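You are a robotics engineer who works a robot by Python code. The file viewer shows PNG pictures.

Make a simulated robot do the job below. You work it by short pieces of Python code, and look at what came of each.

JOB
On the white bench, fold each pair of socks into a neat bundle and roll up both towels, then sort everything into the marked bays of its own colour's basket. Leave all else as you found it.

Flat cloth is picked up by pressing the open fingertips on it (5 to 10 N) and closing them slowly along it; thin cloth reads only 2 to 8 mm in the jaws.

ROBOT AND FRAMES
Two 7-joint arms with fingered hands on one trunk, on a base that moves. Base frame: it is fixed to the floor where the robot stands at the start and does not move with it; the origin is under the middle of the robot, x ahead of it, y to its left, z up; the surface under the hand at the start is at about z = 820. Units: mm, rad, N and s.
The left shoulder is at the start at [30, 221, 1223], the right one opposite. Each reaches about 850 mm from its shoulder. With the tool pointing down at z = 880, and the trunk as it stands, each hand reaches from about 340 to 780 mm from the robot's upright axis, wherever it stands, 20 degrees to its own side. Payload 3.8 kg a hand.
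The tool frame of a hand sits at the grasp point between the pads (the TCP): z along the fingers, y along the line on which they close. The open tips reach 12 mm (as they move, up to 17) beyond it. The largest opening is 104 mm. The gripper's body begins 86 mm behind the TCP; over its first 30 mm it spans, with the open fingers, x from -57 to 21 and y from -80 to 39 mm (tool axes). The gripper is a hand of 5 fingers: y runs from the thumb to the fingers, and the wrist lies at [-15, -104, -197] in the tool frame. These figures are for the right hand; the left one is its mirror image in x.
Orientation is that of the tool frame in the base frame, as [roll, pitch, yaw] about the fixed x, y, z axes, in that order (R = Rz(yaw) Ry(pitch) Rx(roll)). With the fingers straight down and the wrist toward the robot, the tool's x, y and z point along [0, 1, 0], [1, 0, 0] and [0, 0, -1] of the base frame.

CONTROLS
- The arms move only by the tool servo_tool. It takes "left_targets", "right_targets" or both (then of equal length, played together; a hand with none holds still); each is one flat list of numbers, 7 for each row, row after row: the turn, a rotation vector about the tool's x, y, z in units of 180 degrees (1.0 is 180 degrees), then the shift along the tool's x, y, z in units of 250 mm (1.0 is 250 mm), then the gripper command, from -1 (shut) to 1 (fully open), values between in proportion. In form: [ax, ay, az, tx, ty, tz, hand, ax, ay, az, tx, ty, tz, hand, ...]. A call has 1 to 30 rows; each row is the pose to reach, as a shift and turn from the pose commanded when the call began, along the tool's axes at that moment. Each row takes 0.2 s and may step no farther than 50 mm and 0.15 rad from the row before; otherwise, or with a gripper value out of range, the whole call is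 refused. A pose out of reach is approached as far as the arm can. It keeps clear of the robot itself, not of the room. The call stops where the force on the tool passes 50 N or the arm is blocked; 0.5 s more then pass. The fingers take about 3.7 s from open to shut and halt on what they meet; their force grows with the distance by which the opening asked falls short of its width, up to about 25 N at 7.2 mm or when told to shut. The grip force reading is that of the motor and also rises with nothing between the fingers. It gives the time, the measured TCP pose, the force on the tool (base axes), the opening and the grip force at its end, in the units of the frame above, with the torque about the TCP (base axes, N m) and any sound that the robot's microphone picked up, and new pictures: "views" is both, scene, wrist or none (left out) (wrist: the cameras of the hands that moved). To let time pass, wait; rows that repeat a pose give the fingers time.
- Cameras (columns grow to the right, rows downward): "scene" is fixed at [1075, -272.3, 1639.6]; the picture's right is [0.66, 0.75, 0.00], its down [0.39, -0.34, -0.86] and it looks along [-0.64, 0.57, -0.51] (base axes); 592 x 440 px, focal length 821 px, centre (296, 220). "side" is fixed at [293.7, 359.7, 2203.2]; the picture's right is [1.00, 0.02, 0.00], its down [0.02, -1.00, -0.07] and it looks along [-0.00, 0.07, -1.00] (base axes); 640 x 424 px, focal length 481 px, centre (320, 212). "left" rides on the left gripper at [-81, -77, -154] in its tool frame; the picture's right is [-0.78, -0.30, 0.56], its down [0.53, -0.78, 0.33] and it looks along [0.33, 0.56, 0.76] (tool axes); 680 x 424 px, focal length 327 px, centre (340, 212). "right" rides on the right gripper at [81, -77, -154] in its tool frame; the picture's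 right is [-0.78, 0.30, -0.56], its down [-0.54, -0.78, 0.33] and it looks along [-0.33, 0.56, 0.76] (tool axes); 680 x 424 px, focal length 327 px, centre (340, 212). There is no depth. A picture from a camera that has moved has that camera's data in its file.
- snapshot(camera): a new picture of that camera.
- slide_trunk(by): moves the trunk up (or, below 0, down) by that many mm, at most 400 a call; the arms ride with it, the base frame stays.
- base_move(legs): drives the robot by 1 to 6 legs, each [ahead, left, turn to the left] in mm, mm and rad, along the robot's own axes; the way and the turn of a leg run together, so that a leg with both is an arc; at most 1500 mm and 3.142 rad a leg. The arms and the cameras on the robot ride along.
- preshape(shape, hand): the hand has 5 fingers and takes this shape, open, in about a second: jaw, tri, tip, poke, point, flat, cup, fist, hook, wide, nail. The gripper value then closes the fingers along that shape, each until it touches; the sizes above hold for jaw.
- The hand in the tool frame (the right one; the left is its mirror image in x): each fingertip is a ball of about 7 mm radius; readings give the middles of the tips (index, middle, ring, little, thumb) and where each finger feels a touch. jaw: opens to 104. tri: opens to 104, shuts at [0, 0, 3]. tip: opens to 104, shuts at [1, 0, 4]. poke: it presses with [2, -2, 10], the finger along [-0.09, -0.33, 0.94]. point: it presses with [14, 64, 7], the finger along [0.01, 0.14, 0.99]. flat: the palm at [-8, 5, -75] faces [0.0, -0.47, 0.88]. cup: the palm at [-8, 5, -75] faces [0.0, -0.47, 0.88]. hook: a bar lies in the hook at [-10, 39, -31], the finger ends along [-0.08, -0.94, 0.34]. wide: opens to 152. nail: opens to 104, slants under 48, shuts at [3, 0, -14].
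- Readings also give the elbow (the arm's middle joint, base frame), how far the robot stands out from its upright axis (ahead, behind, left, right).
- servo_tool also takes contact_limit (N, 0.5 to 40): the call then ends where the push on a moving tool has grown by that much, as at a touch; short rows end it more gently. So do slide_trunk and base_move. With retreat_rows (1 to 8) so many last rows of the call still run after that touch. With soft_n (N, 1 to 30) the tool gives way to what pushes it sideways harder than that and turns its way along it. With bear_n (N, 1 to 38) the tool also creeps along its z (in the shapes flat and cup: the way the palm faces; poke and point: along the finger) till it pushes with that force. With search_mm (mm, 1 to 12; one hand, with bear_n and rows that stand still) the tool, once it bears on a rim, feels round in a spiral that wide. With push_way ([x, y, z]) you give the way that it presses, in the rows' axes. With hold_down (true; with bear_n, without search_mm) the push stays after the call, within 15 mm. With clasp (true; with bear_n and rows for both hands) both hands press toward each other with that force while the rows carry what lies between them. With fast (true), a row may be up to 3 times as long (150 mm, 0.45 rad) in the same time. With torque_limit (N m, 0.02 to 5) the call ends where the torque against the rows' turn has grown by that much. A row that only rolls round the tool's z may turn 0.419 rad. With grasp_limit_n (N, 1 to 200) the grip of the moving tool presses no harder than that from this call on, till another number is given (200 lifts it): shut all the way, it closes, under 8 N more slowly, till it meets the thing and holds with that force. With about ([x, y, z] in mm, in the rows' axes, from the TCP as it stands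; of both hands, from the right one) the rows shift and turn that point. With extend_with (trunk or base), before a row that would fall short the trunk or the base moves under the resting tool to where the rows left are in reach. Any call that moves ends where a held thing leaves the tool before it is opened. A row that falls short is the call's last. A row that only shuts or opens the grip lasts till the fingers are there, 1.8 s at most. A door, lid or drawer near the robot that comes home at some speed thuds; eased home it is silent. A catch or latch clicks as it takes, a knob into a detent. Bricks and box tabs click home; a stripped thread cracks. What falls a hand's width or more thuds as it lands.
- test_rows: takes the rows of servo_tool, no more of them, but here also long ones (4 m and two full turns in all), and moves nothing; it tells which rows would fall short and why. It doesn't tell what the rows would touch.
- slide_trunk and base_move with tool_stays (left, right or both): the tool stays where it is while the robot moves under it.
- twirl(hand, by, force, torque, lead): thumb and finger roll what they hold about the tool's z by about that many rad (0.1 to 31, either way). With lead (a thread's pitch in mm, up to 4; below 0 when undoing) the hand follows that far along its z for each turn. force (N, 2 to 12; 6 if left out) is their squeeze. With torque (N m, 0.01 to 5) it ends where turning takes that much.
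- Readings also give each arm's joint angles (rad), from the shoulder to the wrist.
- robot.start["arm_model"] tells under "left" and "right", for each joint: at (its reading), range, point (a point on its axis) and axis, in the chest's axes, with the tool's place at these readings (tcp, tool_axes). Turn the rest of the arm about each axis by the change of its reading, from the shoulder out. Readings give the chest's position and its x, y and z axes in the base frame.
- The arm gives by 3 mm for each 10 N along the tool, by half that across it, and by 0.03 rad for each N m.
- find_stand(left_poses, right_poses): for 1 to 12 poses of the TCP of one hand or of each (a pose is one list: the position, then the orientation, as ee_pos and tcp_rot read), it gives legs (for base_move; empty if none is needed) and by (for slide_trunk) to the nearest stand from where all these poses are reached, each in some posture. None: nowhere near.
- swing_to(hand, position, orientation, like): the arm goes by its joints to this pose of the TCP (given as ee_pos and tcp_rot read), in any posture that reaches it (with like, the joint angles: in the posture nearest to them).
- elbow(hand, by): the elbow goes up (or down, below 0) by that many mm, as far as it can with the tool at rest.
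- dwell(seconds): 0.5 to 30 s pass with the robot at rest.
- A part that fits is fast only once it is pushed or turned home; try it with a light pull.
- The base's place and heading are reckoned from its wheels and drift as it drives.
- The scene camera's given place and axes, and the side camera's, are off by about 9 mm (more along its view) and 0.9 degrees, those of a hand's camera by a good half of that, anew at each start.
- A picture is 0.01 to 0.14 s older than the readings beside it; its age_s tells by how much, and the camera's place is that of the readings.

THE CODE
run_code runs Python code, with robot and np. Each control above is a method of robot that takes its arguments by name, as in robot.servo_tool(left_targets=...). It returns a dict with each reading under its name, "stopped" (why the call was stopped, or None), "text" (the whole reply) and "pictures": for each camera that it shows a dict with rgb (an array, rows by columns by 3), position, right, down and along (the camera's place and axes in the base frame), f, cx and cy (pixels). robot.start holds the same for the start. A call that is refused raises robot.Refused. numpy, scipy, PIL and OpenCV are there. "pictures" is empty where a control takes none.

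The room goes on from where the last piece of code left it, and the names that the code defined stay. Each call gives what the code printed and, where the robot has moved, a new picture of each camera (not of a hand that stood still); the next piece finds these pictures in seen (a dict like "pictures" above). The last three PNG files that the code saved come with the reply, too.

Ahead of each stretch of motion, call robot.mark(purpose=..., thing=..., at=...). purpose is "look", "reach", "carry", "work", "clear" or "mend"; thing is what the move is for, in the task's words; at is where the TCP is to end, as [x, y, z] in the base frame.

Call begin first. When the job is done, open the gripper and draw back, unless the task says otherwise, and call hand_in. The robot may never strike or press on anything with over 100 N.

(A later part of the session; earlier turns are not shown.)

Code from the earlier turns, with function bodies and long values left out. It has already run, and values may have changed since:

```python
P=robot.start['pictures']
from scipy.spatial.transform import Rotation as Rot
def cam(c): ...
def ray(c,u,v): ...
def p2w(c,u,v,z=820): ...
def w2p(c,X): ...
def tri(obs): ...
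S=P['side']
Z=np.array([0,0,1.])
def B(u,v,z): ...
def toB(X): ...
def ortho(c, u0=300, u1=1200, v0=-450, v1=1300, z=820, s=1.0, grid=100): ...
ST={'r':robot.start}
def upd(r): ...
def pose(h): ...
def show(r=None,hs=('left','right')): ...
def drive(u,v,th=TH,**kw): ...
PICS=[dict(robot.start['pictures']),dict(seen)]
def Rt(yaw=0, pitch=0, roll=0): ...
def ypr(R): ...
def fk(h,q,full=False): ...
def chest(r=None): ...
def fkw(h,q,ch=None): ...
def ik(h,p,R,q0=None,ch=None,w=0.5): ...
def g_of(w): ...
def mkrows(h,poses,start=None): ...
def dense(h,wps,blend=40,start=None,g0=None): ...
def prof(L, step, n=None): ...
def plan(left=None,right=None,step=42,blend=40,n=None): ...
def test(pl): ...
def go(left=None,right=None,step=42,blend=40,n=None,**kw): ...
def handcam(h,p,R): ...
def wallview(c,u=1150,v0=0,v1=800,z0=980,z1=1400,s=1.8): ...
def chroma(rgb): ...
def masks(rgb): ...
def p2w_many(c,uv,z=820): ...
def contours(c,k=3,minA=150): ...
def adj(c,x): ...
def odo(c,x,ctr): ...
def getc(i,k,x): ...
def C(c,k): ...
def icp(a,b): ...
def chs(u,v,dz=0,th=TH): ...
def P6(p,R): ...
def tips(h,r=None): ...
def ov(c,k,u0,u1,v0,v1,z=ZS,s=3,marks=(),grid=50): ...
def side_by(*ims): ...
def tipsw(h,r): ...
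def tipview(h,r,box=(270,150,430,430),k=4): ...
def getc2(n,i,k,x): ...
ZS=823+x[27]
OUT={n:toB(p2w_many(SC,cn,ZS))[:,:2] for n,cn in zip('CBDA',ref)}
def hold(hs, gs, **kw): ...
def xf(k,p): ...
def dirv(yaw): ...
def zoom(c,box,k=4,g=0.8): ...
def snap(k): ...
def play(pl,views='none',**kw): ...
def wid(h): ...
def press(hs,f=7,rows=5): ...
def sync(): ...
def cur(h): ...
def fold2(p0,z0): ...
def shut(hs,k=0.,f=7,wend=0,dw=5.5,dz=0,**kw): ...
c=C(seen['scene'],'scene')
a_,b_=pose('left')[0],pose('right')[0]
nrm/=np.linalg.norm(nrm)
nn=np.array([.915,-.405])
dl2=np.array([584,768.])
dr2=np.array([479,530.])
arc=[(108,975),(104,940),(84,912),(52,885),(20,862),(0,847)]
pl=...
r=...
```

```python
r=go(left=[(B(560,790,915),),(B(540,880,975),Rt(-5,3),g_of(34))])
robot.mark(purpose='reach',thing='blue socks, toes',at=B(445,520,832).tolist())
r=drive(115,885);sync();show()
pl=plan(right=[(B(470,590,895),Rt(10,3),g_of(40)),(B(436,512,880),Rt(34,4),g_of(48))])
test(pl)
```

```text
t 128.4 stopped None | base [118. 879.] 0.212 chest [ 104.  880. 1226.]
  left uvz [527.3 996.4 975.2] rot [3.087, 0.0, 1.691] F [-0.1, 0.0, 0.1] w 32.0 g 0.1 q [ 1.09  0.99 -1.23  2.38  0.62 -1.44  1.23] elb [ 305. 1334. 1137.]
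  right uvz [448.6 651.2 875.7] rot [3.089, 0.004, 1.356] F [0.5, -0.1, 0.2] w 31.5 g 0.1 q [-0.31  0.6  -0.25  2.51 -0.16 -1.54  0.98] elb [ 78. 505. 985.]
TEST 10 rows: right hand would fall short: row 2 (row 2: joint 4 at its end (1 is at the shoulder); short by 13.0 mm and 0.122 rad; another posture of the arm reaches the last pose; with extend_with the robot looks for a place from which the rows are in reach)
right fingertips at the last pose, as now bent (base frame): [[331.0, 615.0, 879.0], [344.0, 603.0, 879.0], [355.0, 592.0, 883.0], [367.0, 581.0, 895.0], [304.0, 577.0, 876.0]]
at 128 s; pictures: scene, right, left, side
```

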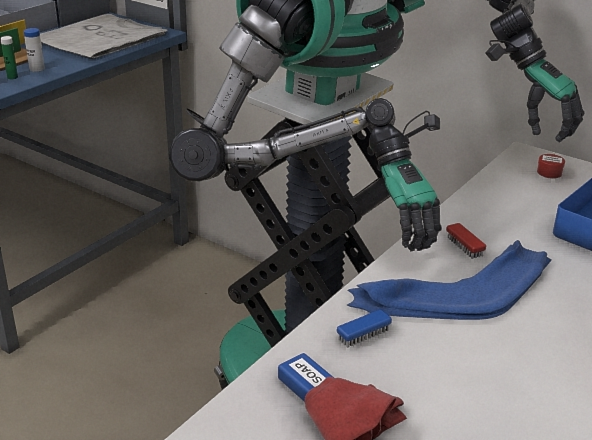

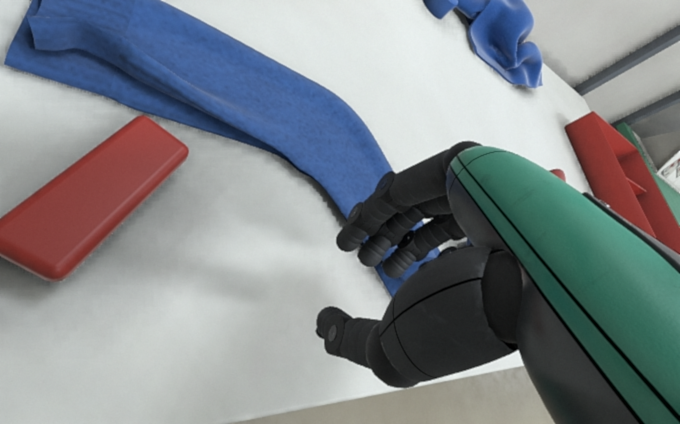

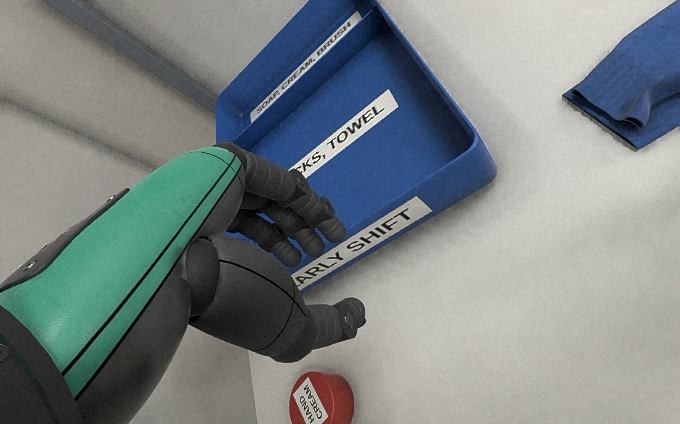

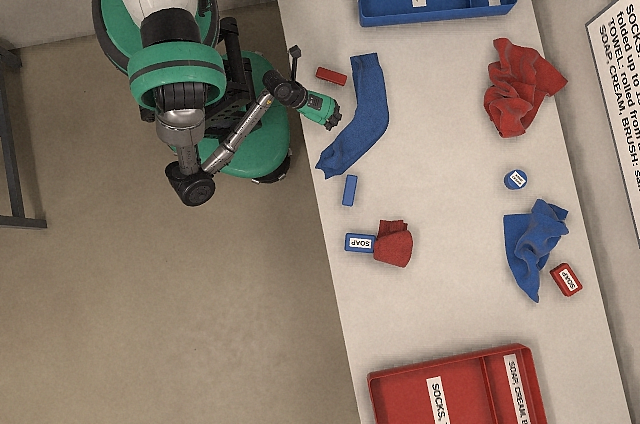

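```python
print('wall v',toB(p2w(C(S,'side'),40/3,150/3,0)).round(),toB(p2w(C(S,'side'),830/3,1,0)).round(),toB(p2w(C(P['scene'],'scene'),199,235,0)).round(),toB(p2w(C(P['scene'],'scene'),335,293,0)).round())
pl=plan(right=[(B(505,610,885),Rt(-10,3),g_of(36)),(B(495,540,885),Rt(20,3),g_of(44)),(B(440,515,875),Rt(34,4),g_of(48))],blend=25)
t_=test(pl)
if 'every row' in t_['text']:
    r=play(pl,views='wrist');show()
    side_by(ov(seen['side'],'side',380,700,440,860,z=ZS,s=2,marks=list(OUT['A'][::25])),ov(r['pictures']['right'],'right',380,560,440,620,z=826,s=4,marks=list(tips('right')))).save('a.png')
```

```text
wall v [-863. 1457.    0.] [ 393. 1456.    0.] [-850. 1465.    0.] [-230. 1464.    0.]
TEST 10 rows: every row is in reach
right fingertips at the last pose, as now bent (base frame): [[335.0, 618.0, 874.0], [347.0, 607.0, 874.0], [358.0, 595.0, 878.0], [370.0, 584.0, 890.0], [307.0, 581.0, 871.0]]
t 130.9 stopped None | base [118. 879.] 0.212 chest [ 104.  883. 1226.]
  left uvz [527.6 998.8 974.6] rot [3.087, 0.002, 1.693] F [0.2, 0.1, 0.0] w 32.0 g 0.1 q [ 1.09  0.99 -1.23  2.38  0.62 -1.44  1.23] elb [ 305. 1334. 1136.]
  right uvz [440.8 517.6 876.4] rot [3.068, 0.0, 2.376] F [0.2, 0.0, -0.2] w 47.1 g 0.0 q [-0.82  0.87  0.65  2.17  1.42 -0.91 -0.63] elb [  23.  428. 1096.]
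at 131 s; pictures: scene, right, side, a.png
```

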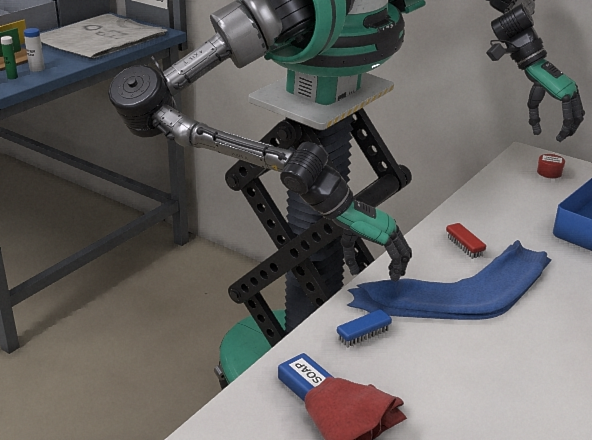

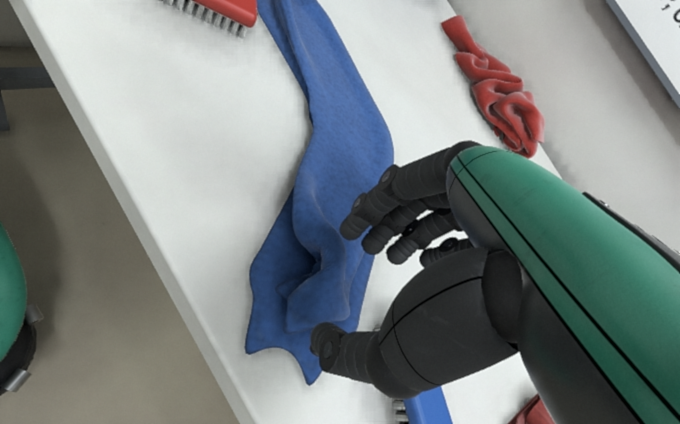

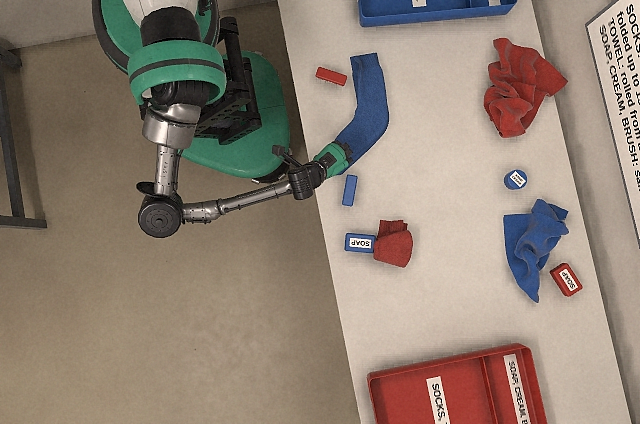

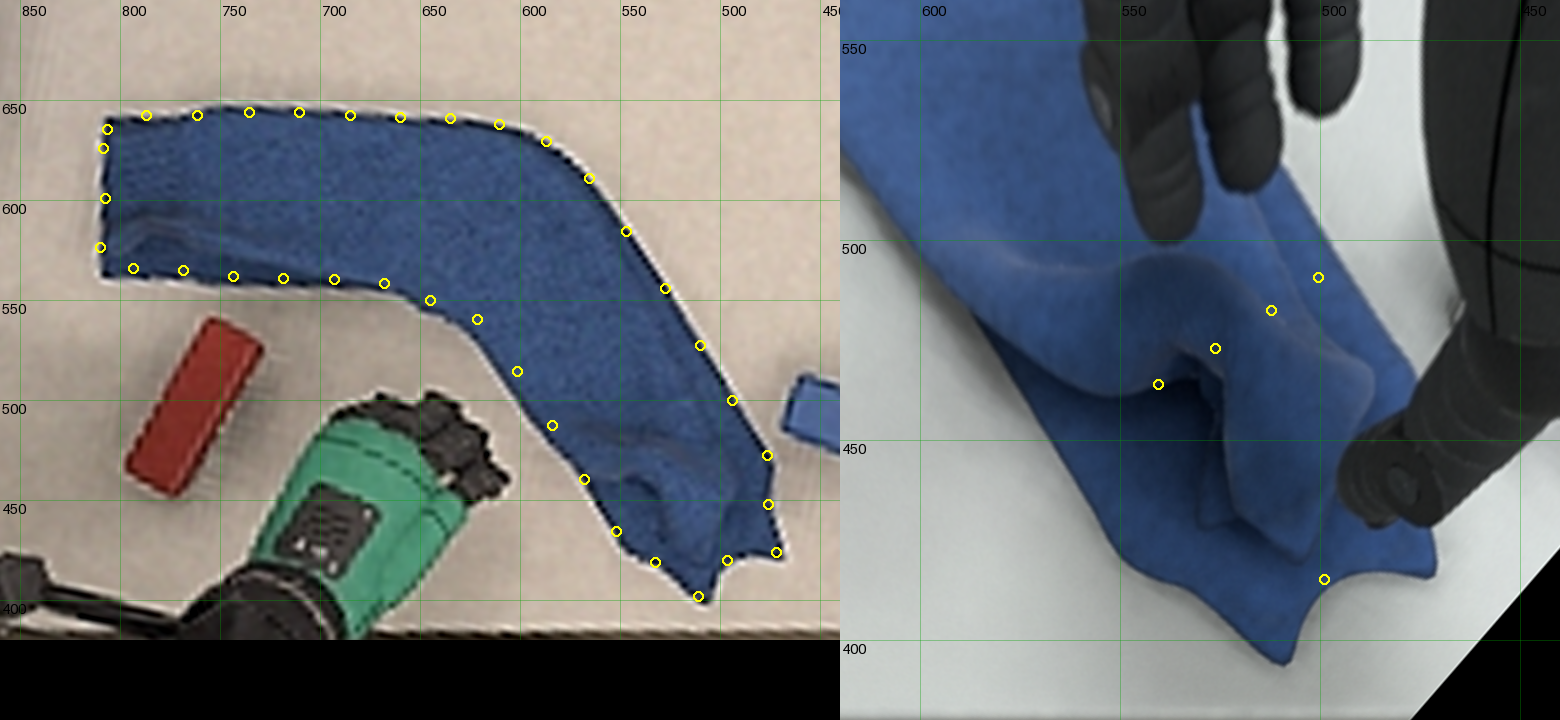

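```python
def shut(hs,k=0.,f=7,wend=0,dw=5.5,dz=0,dp=0,**kw):
    n=int(np.ceil(max(wid(h)-wend for h in hs)/dw));pl={}
    for h in hs:
        p,R=cur(h);w0=wid(h);y=R[:,1]*[1,1,0];y/=np.linalg.norm(y);kk=k[h] if isinstance(k,dict) else k
        ws=[w0+(wend-w0)*(i+1)/n for i in range(n)]+[wend];ax=np.cross(y,Z)
        pl[h]=[(p+y*kk*(w0-max(w,8))/2+Z*dz*(w0-w)/(w0-wend),Rot.from_rotvec(ax*np.radians(dp)*(w0-w)/(w0-wend)).as_matrix()@R,g_of(w)) for w in ws]
    return play(pl,**(dict(bear_n=f) if f else {}),**kw)
g1=np.array([413,499.])+27*dirv(33)
r=go(right=[(B(*g1,856),Rt(33,6.5),g_of(48)),(B(*g1,837),)],step=18,blend=6)
r=press(['right'],f=9,rows=4);show(hs=['right']);print(tips('right').round(1),r.get('right_touch'))
r=shut(['right'],k=0.6,f=9,dp=6,dz=-1,views='wrist');show(hs=['right']);print(tips('right').round(1),ypr(pose('right')[1]))
zoom(r['pictures']['right'],(200,150,450,400),3).save('a.png')
```

```text
t 133.7 stopped None | base [118. 879.] 0.212 chest [ 103.  884. 1226.]
  right uvz [435.7 513.7 832. ] rot [3.037, 0.0, 2.358] F [-0.5, -1.0, 9.5] w 48.3 g 0.0 q [-0.8   0.83  0.53  2.08  1.43 -0.8  -0.75] elb [  17.  436. 1085.]
[[459.2 536.2 830.9]
 [468.  522.  831.3]
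 [477.2 507.3 835.4]
 [484.8 495.3 848. ]
 [409.8 495.6 826.1]] [None, None, None, None, [3.7, -35.3, 12.4]]
t 136.3 stopped None | base [118. 879.] 0.212 chest [ 103.  884. 1226.]
  right uvz [447.1 520.4 828. ] rot [2.924, 0.004, 2.35] F [-0.5, -1.0, 7.9] w 12.7 g 24.8 q [-0.76  0.76  0.5   2.04  1.52 -0.74 -0.9 ] elb [  12.  450. 1069.]
[[455.6 533.8 827. ]
 [464.3 518.9 827.8]
 [469.6 501.7 830.2]
 [477.4 488.5 841.9]
 [443.3 523.5 829.5]] [32.7 12.5 -0.2]
at 136 s; pictures: scene, right, side, a.png
```

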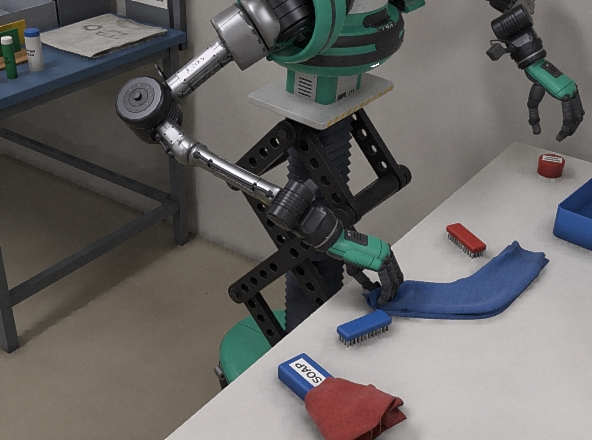

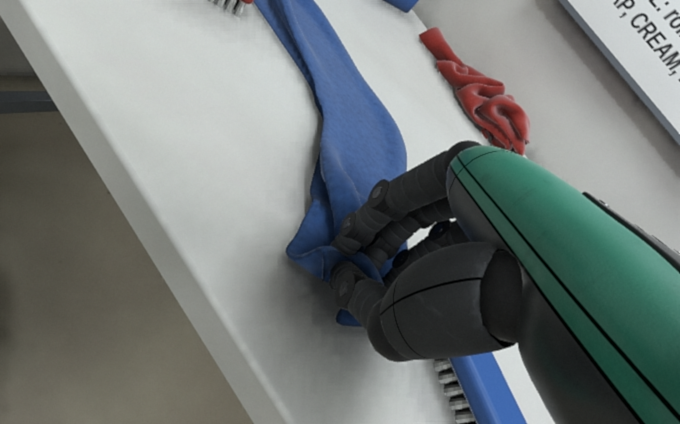

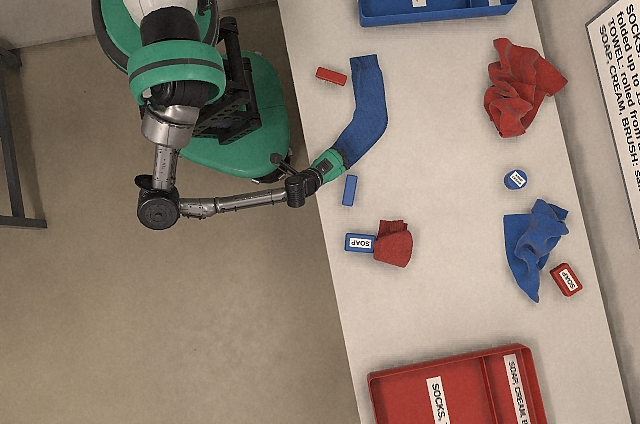

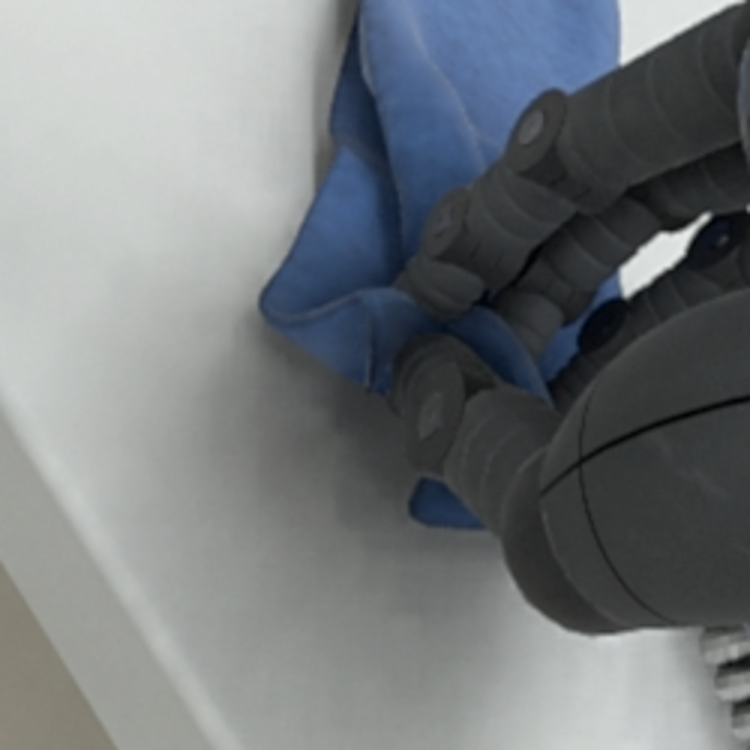

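```python
robot.mark(purpose='work',thing='blue socks, fold feet onto legs',at=B(598,745,852).tolist())
bend=np.array([586,608.]);d_=(bend-[447,520]);d_/=np.linalg.norm(d_)
wp=[(B(451,523,854),),(B(*(bend-120*d_),900),Rt(38,9)),(B(*(bend-60*d_),942),Rt(48,5)),(B(*bend,958),Rt(60,0)),(B(593,665,936),Rt(74,-6)),(B(598,715,894),Rt(84,-12)),(B(600,746,856),Rt(88,-15))]
pl=plan(right=wp,step=25,blend=20);t_=test(pl)
if 'every row' in t_['text']:
    r=play(pl,views='both');show(hs=['right'])
    side_by(ov(snap('side'),'side',380,700,440,860,z=ZS,s=2),zoom(r['pictures']['scene'],(392,180,592,340),5)).save('a.png')
```

```text
TEST 19 rows: every row is in reach
right fingertips at the last pose, as now bent (base frame): [[422.0, 865.0, 844.0], [440.0, 868.0, 845.0], [457.0, 868.0, 849.0], [471.0, 874.0, 861.0], [427.0, 853.0, 854.0]]
t 140.8 stopped None | base [118. 879.] 0.212 chest [ 104.  883. 1226.]
  right uvz [599.6 746.  851.3] rot [-2.874, 0.003, -2.973] F [0.2, -0.3, 0.4] w 1.2 g 25.5 q [ 0.83  0.58 -0.85  1.5   1.2  -1.44 -0.9 ] elb [ 334.  521. 1051.]
at 141 s; pictures: scene, right, side, a.png
```

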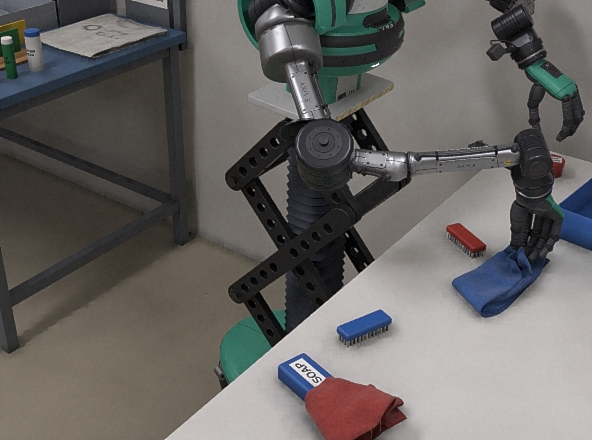

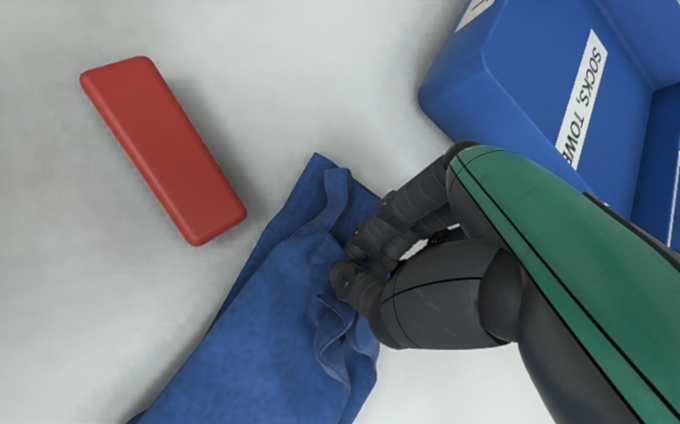

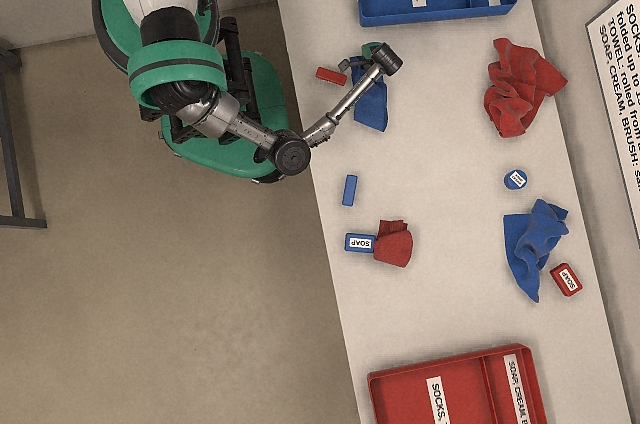

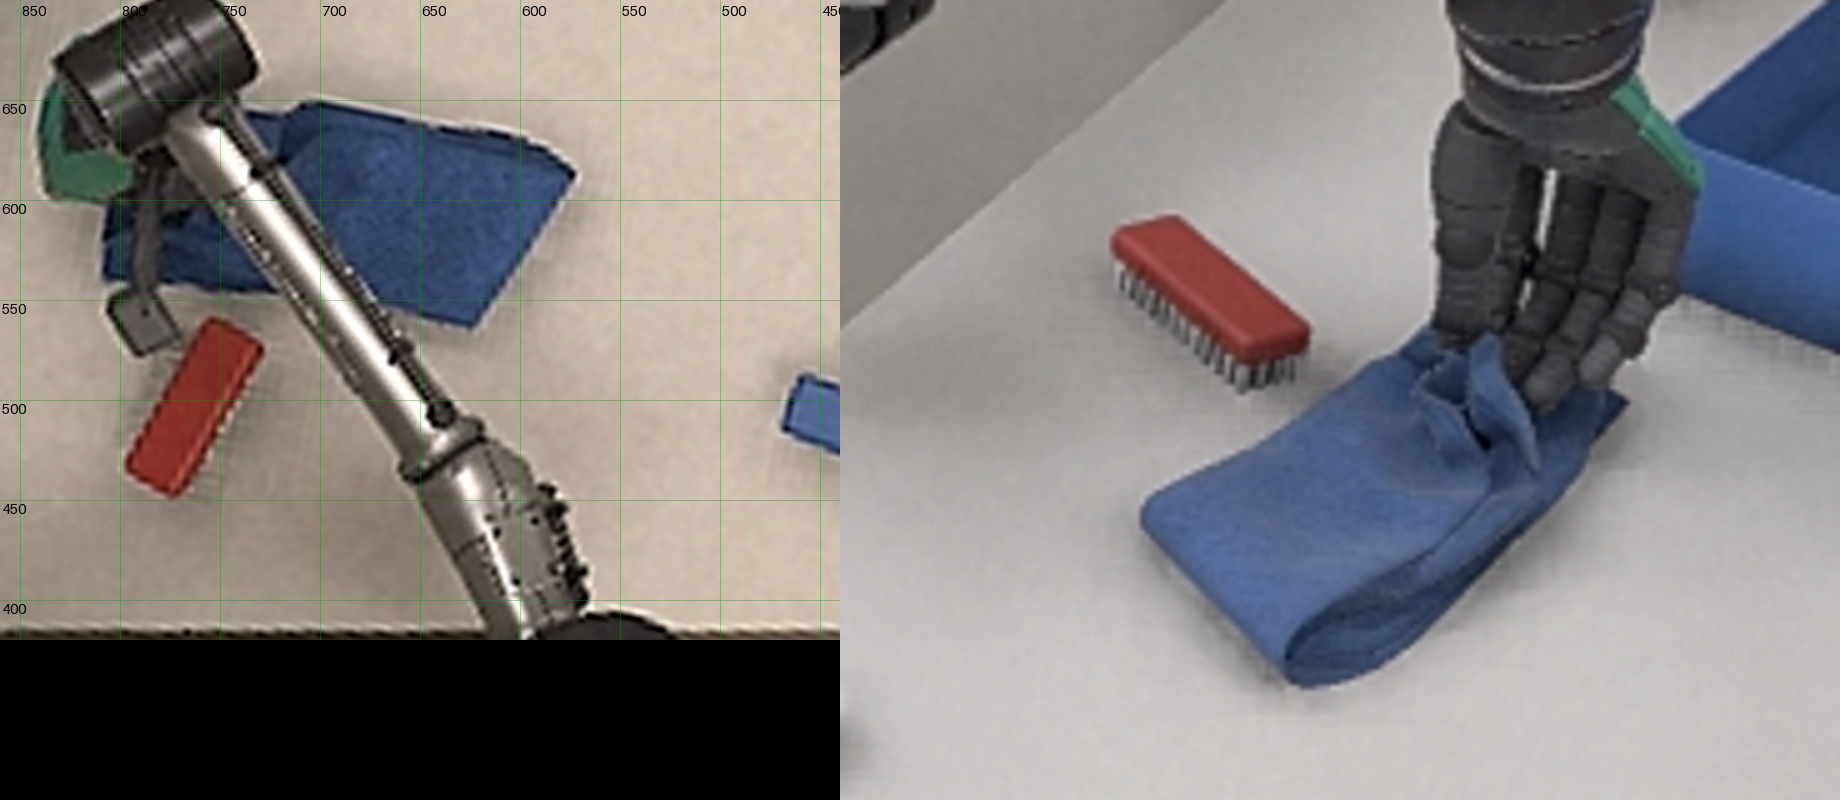

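```python
robot.mark(purpose='clear',thing='blue socks',at=B(600,775,890).tolist())
r=go(right=[(B(600,748,853),None,g_of(26))],n=4)
r=go(right=[(B(600,764,856),None,g_of(30)),(B(600,776,885),None,g_of(34)),(B(596,740,915),Rt(80,-5),g_of(38))],step=20,blend=12)
robot.mark(purpose='reach',thing='blue socks, heel end',at=B(582,612,835).tolist())
g2=np.array([574,598.])+15*dirv(56)+3*dirv(146)
r=go(right=[(B(585,650,912),Rt(64,8),g_of(40)),(B(*g2,880),Rt(56,14),g_of(42))],views='both');show(hs=['right'])
side_by(ov(snap('side'),'side',480,700,520,850,z=ZS+5,s=2.5),ov(r['pictures']['right'],'right',480,700,520,850,z=ZS+2,s=2.5,marks=tips('right'))).save('a.png')
```

```text
t 146.4 stopped None | base [118. 879.] 0.212 chest [ 104.  883. 1227.]
  right uvz [580.2 611.2 880.1] rot [2.897, 0.0, 2.759] F [0.2, 0.2, -0.2] w 40.2 g 0.0 q [ 0.16  1.01 -0.23  1.74  1.69 -0.93 -0.96] elb [ 186.  418. 1067.]
at 146 s; pictures: scene, right, side, a.png
```

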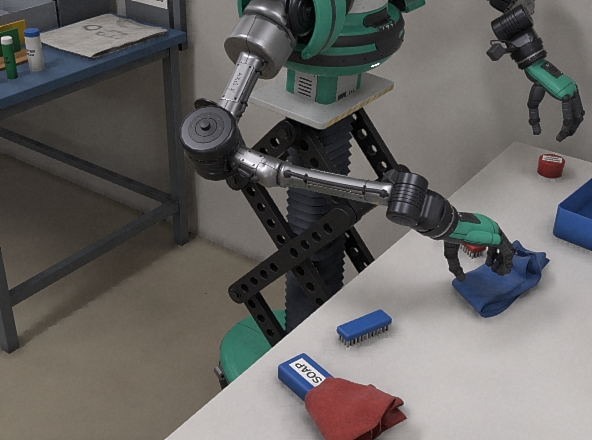

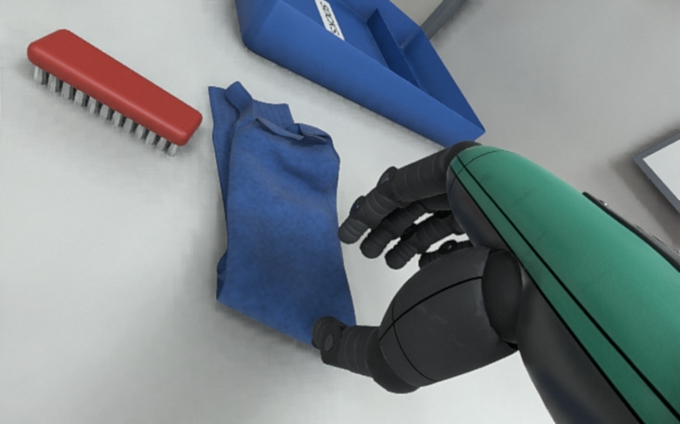

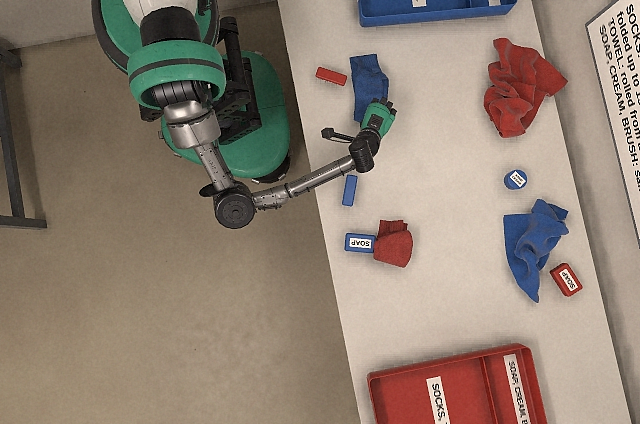

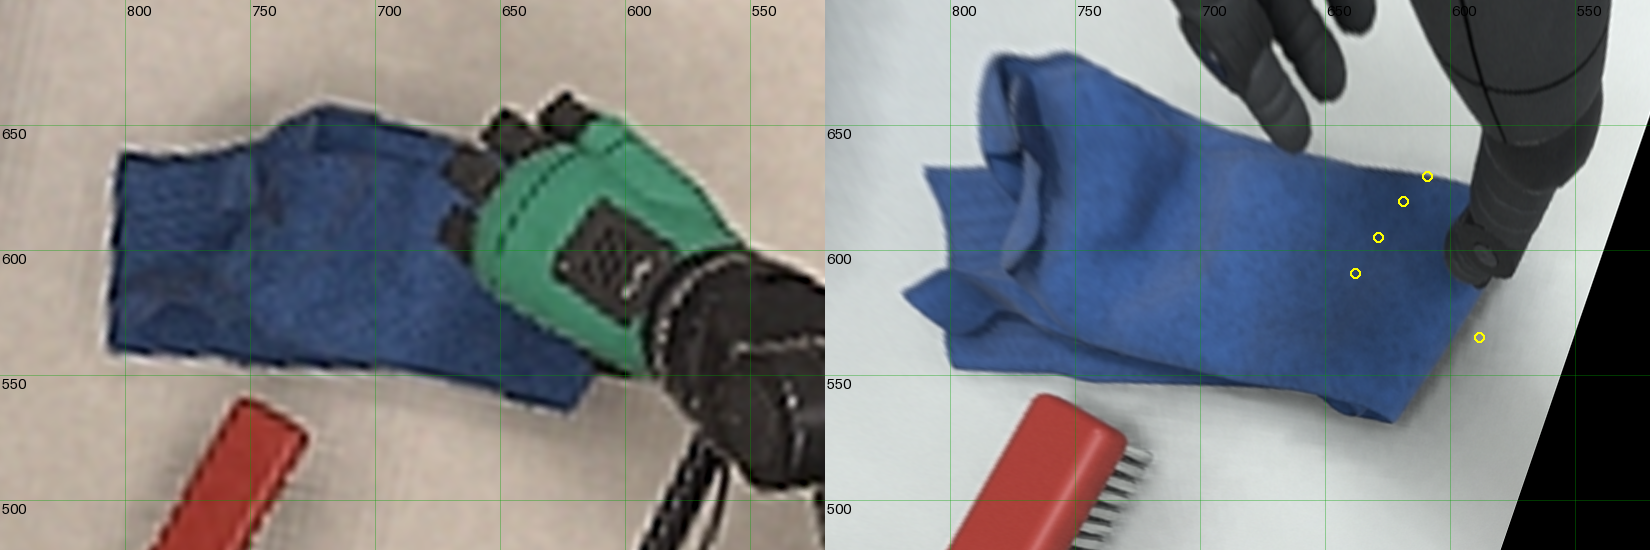

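```python
g2=np.array([583,614.])
r=go(right=[(B(*g2,862),Rt(56,13),g_of(44)),(B(*g2,840),)],step=20,blend=6)
r=press(['right'],f=8,rows=4);show(hs=['right'])
r=shut(['right'],k=0.6,f=8,dz=-2,dp=3,views='wrist');show(hs=['right'])
zoom(r['pictures']['right'],(170,130,450,400),3).save('a.png')
pe=toB(pose('right')[0])
wp=[(B(pe[0]+1,pe[1]+5,853),Rt(57,15)),(B(592,660,892),Rt(68,6)),(B(598,706,913),Rt(84,-6)),(B(604,752,900),Rt(98,-18)),(B(608,780,872),Rt(106,-25))]
pl=plan(right=wp,step=24,blend=15);t_=test(pl)
if 'every row' in t_['text'] and ST['r']['right_grip_width']>8:
    robot.mark(purpose='work',thing='blue socks, fold over the toes',at=B(608,780,872).tolist())
    r=play(pl,views='both');show(hs=['right'])
    side_by(ov(snap('side'),'side',480,700,520,850,z=ZS+5,s=2.5),zoom(r['pictures']['scene'],(432,190,592,330),6)).save('b.png')
```

```text
t 148.8 stopped None | base [118. 879.] 0.212 chest [ 103.  884. 1227.]
  right uvz [583.9 615.9 834.6] rot [2.916, -0.003, 2.761] F [-0.9, -2.1, 8.0] w 43.2 g 0.0 q [ 0.19  0.92 -0.3   1.64  1.64 -0.92 -1.02] elb [ 194.  434. 1047.]
t 151.1 stopped None | base [118. 879.] 0.212 chest [ 103.  884. 1227.]
  right uvz [591.  625.6 829.2] rot [2.861, 0.005, 2.758] F [-0.6, -1.0, 8.3] w 11.7 g 24.9 q [ 0.18  0.88 -0.29  1.61  1.66 -0.89 -1.09] elb [ 194.  443. 1036.]
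TEST 18 rows: every row is in reach
right fingertips at the last pose, as now bent (base frame): [[420.0, 897.0, 857.0], [437.0, 904.0, 858.0], [453.0, 910.0, 862.0], [463.0, 923.0, 873.0], [430.0, 887.0, 869.0]]
t 155.7 stopped None | base [118. 879.] 0.212 chest [ 104.  883. 1227.]
  right uvz [608.2 781.1 866.8] rot [-2.703, -0.006, -2.656] F [0.4, -0.3, 0.4] w 2.1 g 25.0 q [ 0.98  0.41 -0.99  1.39  1.12 -1.6  -1.08] elb [ 372.  567. 1067.]
at 156 s; pictures: scene, right, side, a.png, b.png
```

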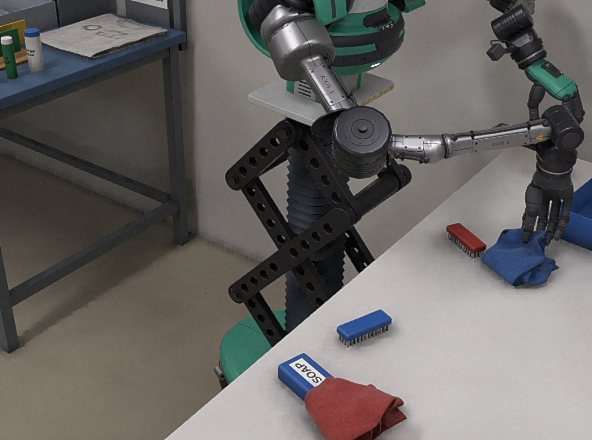

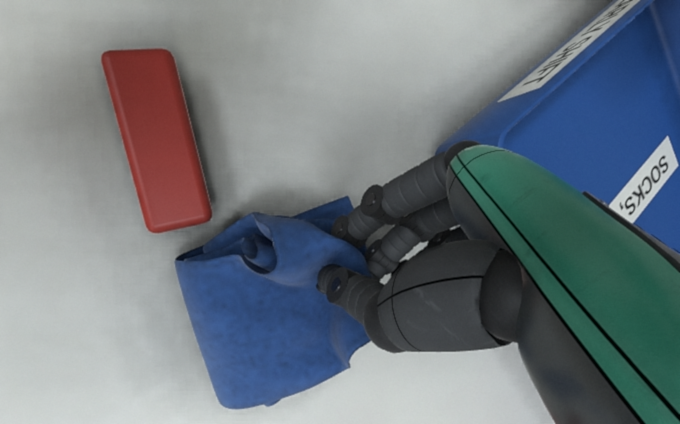

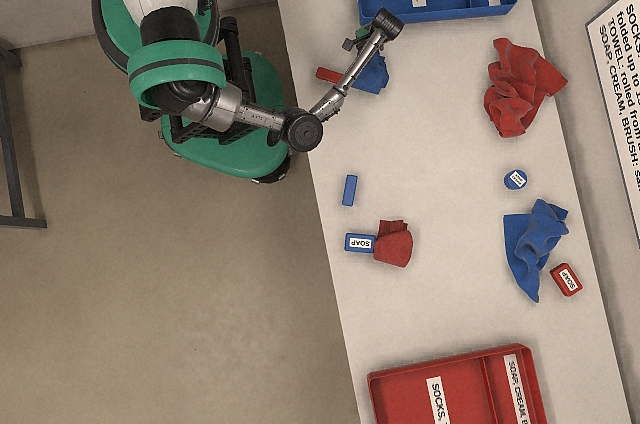

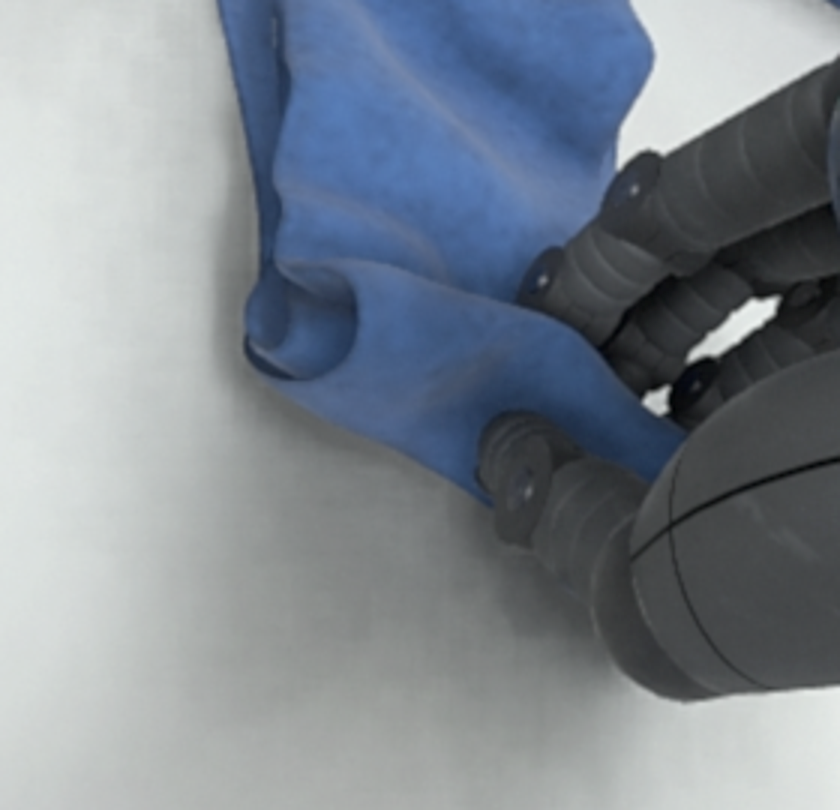

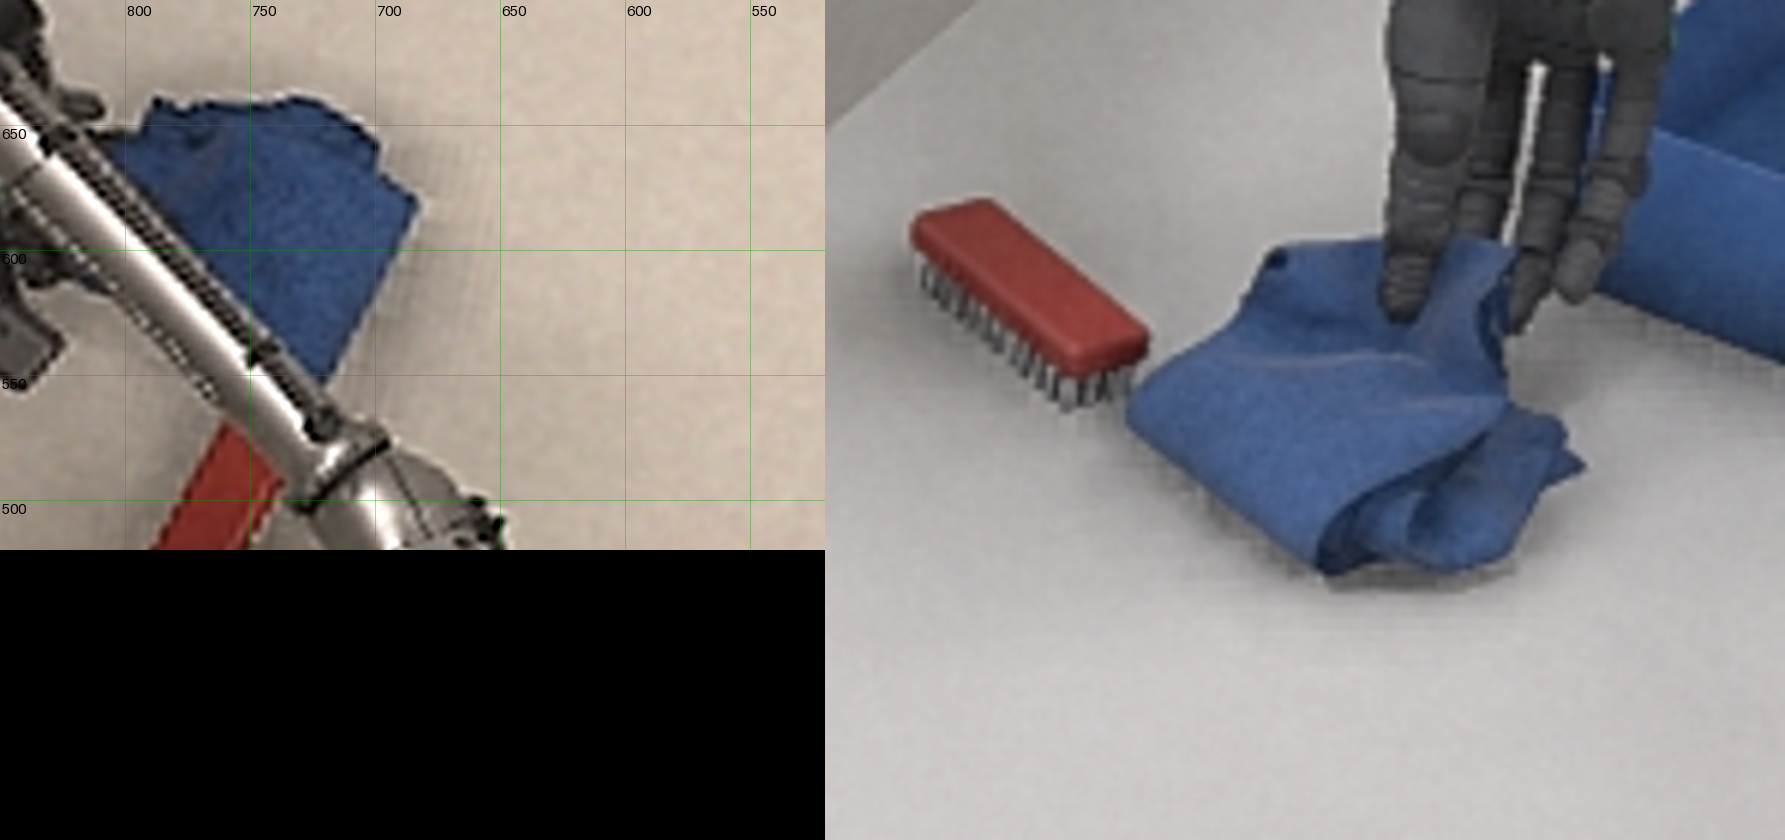

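```python
r=go(right=[(B(617,782,864),Rt(108,-25))],n=2)
robot.mark(purpose='clear',thing='blue socks',at=B(600,700,960).tolist())
r=go(right=[(B(617,784,865),None,g_of(24))],n=4)
r=go(right=[(B(615,796,880),None,g_of(30)),(B(612,798,920),Rt(95,-15),g_of(34)),(B(620,640,985),Rt(30,15),g_of(40))],step=32,blend=12,views='both');show(hs=['right'])
side_by(ov(snap('side'),'side',480,700,620,880,z=ZS+15,s=3),zoom(r['pictures']['scene'],(432,190,592,330),6)).save('a.png')
```

```text
t 163.5 stopped None | base [118. 879.] 0.212 chest [ 104.  883. 1226.]
  right uvz [620.4 640.  984.8] rot [2.882, -0.002, 2.31] F [-0.1, -0.1, -0.5] w 38.6 g 0.1 q [ 0.28  1.   -0.19  2.03  1.11 -0.94 -0.03] elb [ 205.  419. 1072.]
at 164 s; pictures: scene, right, side, a.png
```

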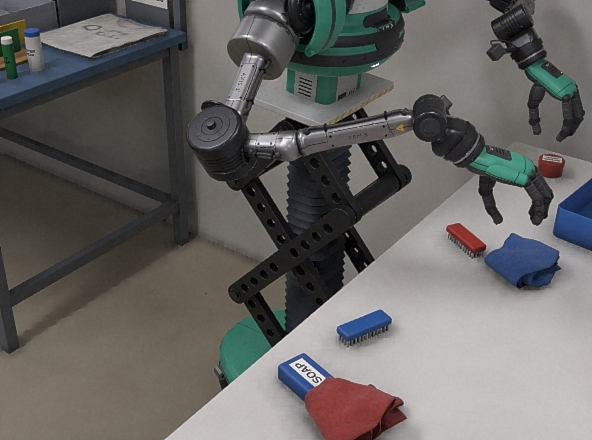

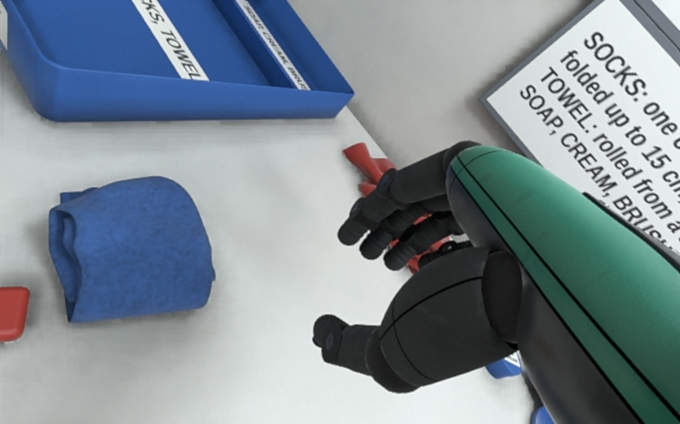

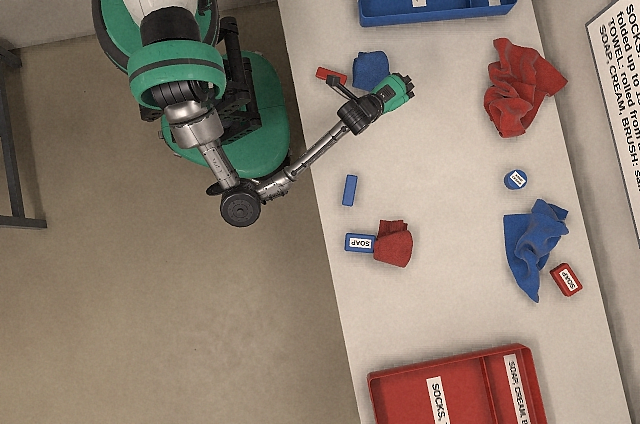

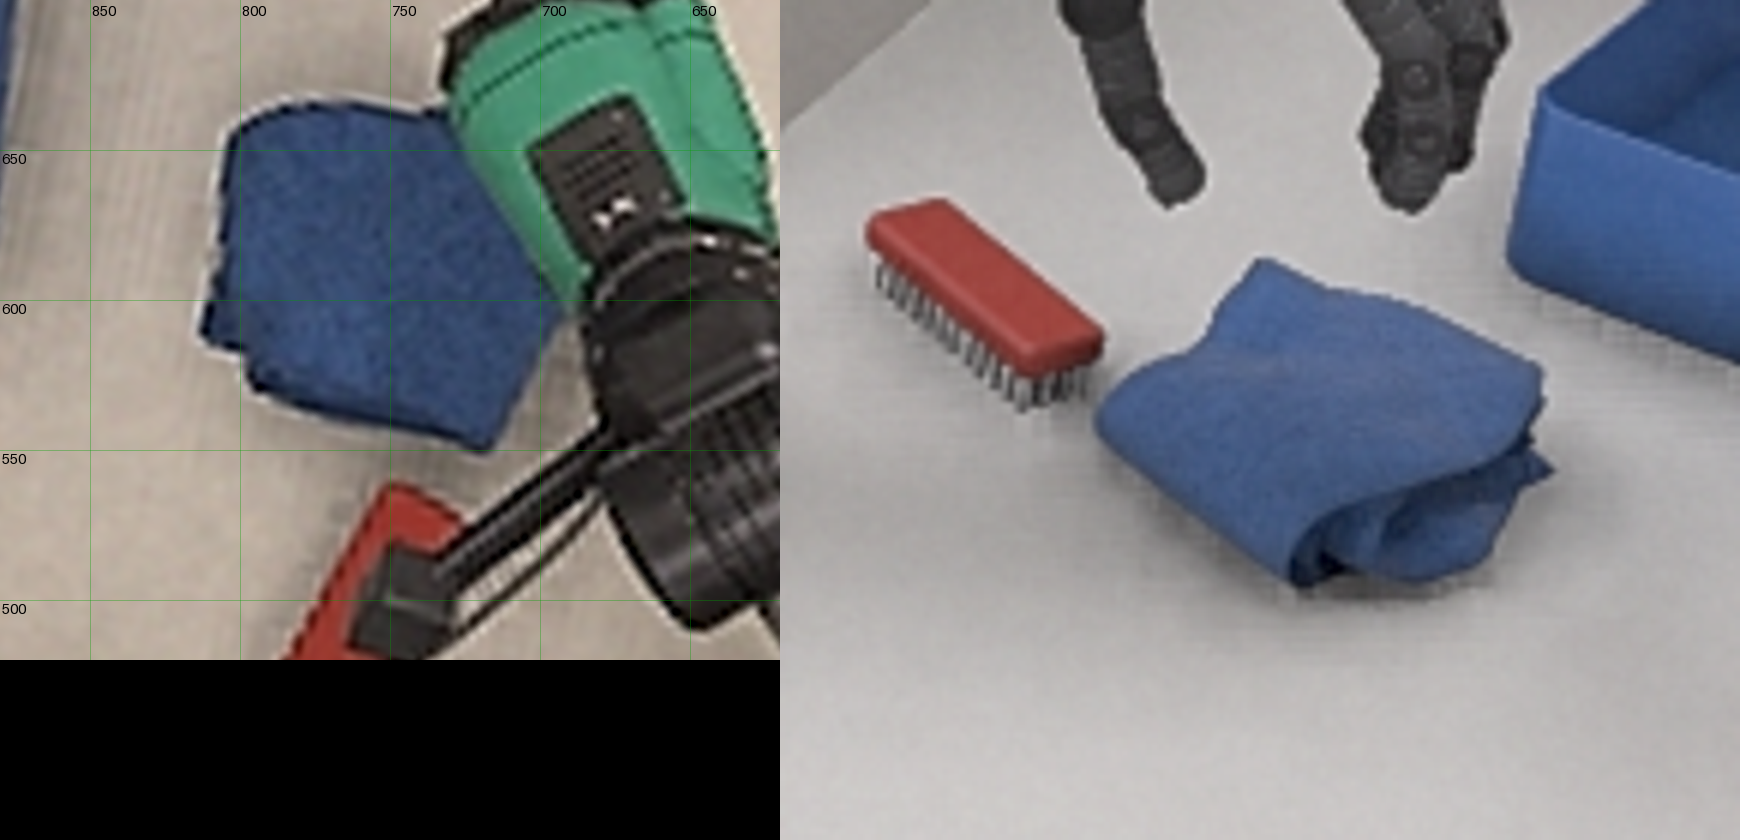

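```python
ims=[snap('side')['rgb'].astype(np.float32) for _ in range(6)]
sa=dict(seen['side']);sa['rgb']=np.mean(ims,0).astype(np.uint8)
def bright(im,g=0.7): return im.point(lambda a:int(255*(a/255)**g))
side_by(bright(ov(sa,'side',860,1200,450,830,z=840,s=2.5)),bright(ov(sa,'side',850,1130,-30,330,z=840,s=2.5))).save('a.png')
side_by(zoom(PICS[0]['left'],(220,25,335,145),7),zoom(PICS[2]['left'],(390,255,550,395),6)).save('b.png')
zoom(PICS[2]['left'],(540,120,680,240),8).save('c.png')
```

```text
at 164 s; pictures: a.png, b.png, c.png
```

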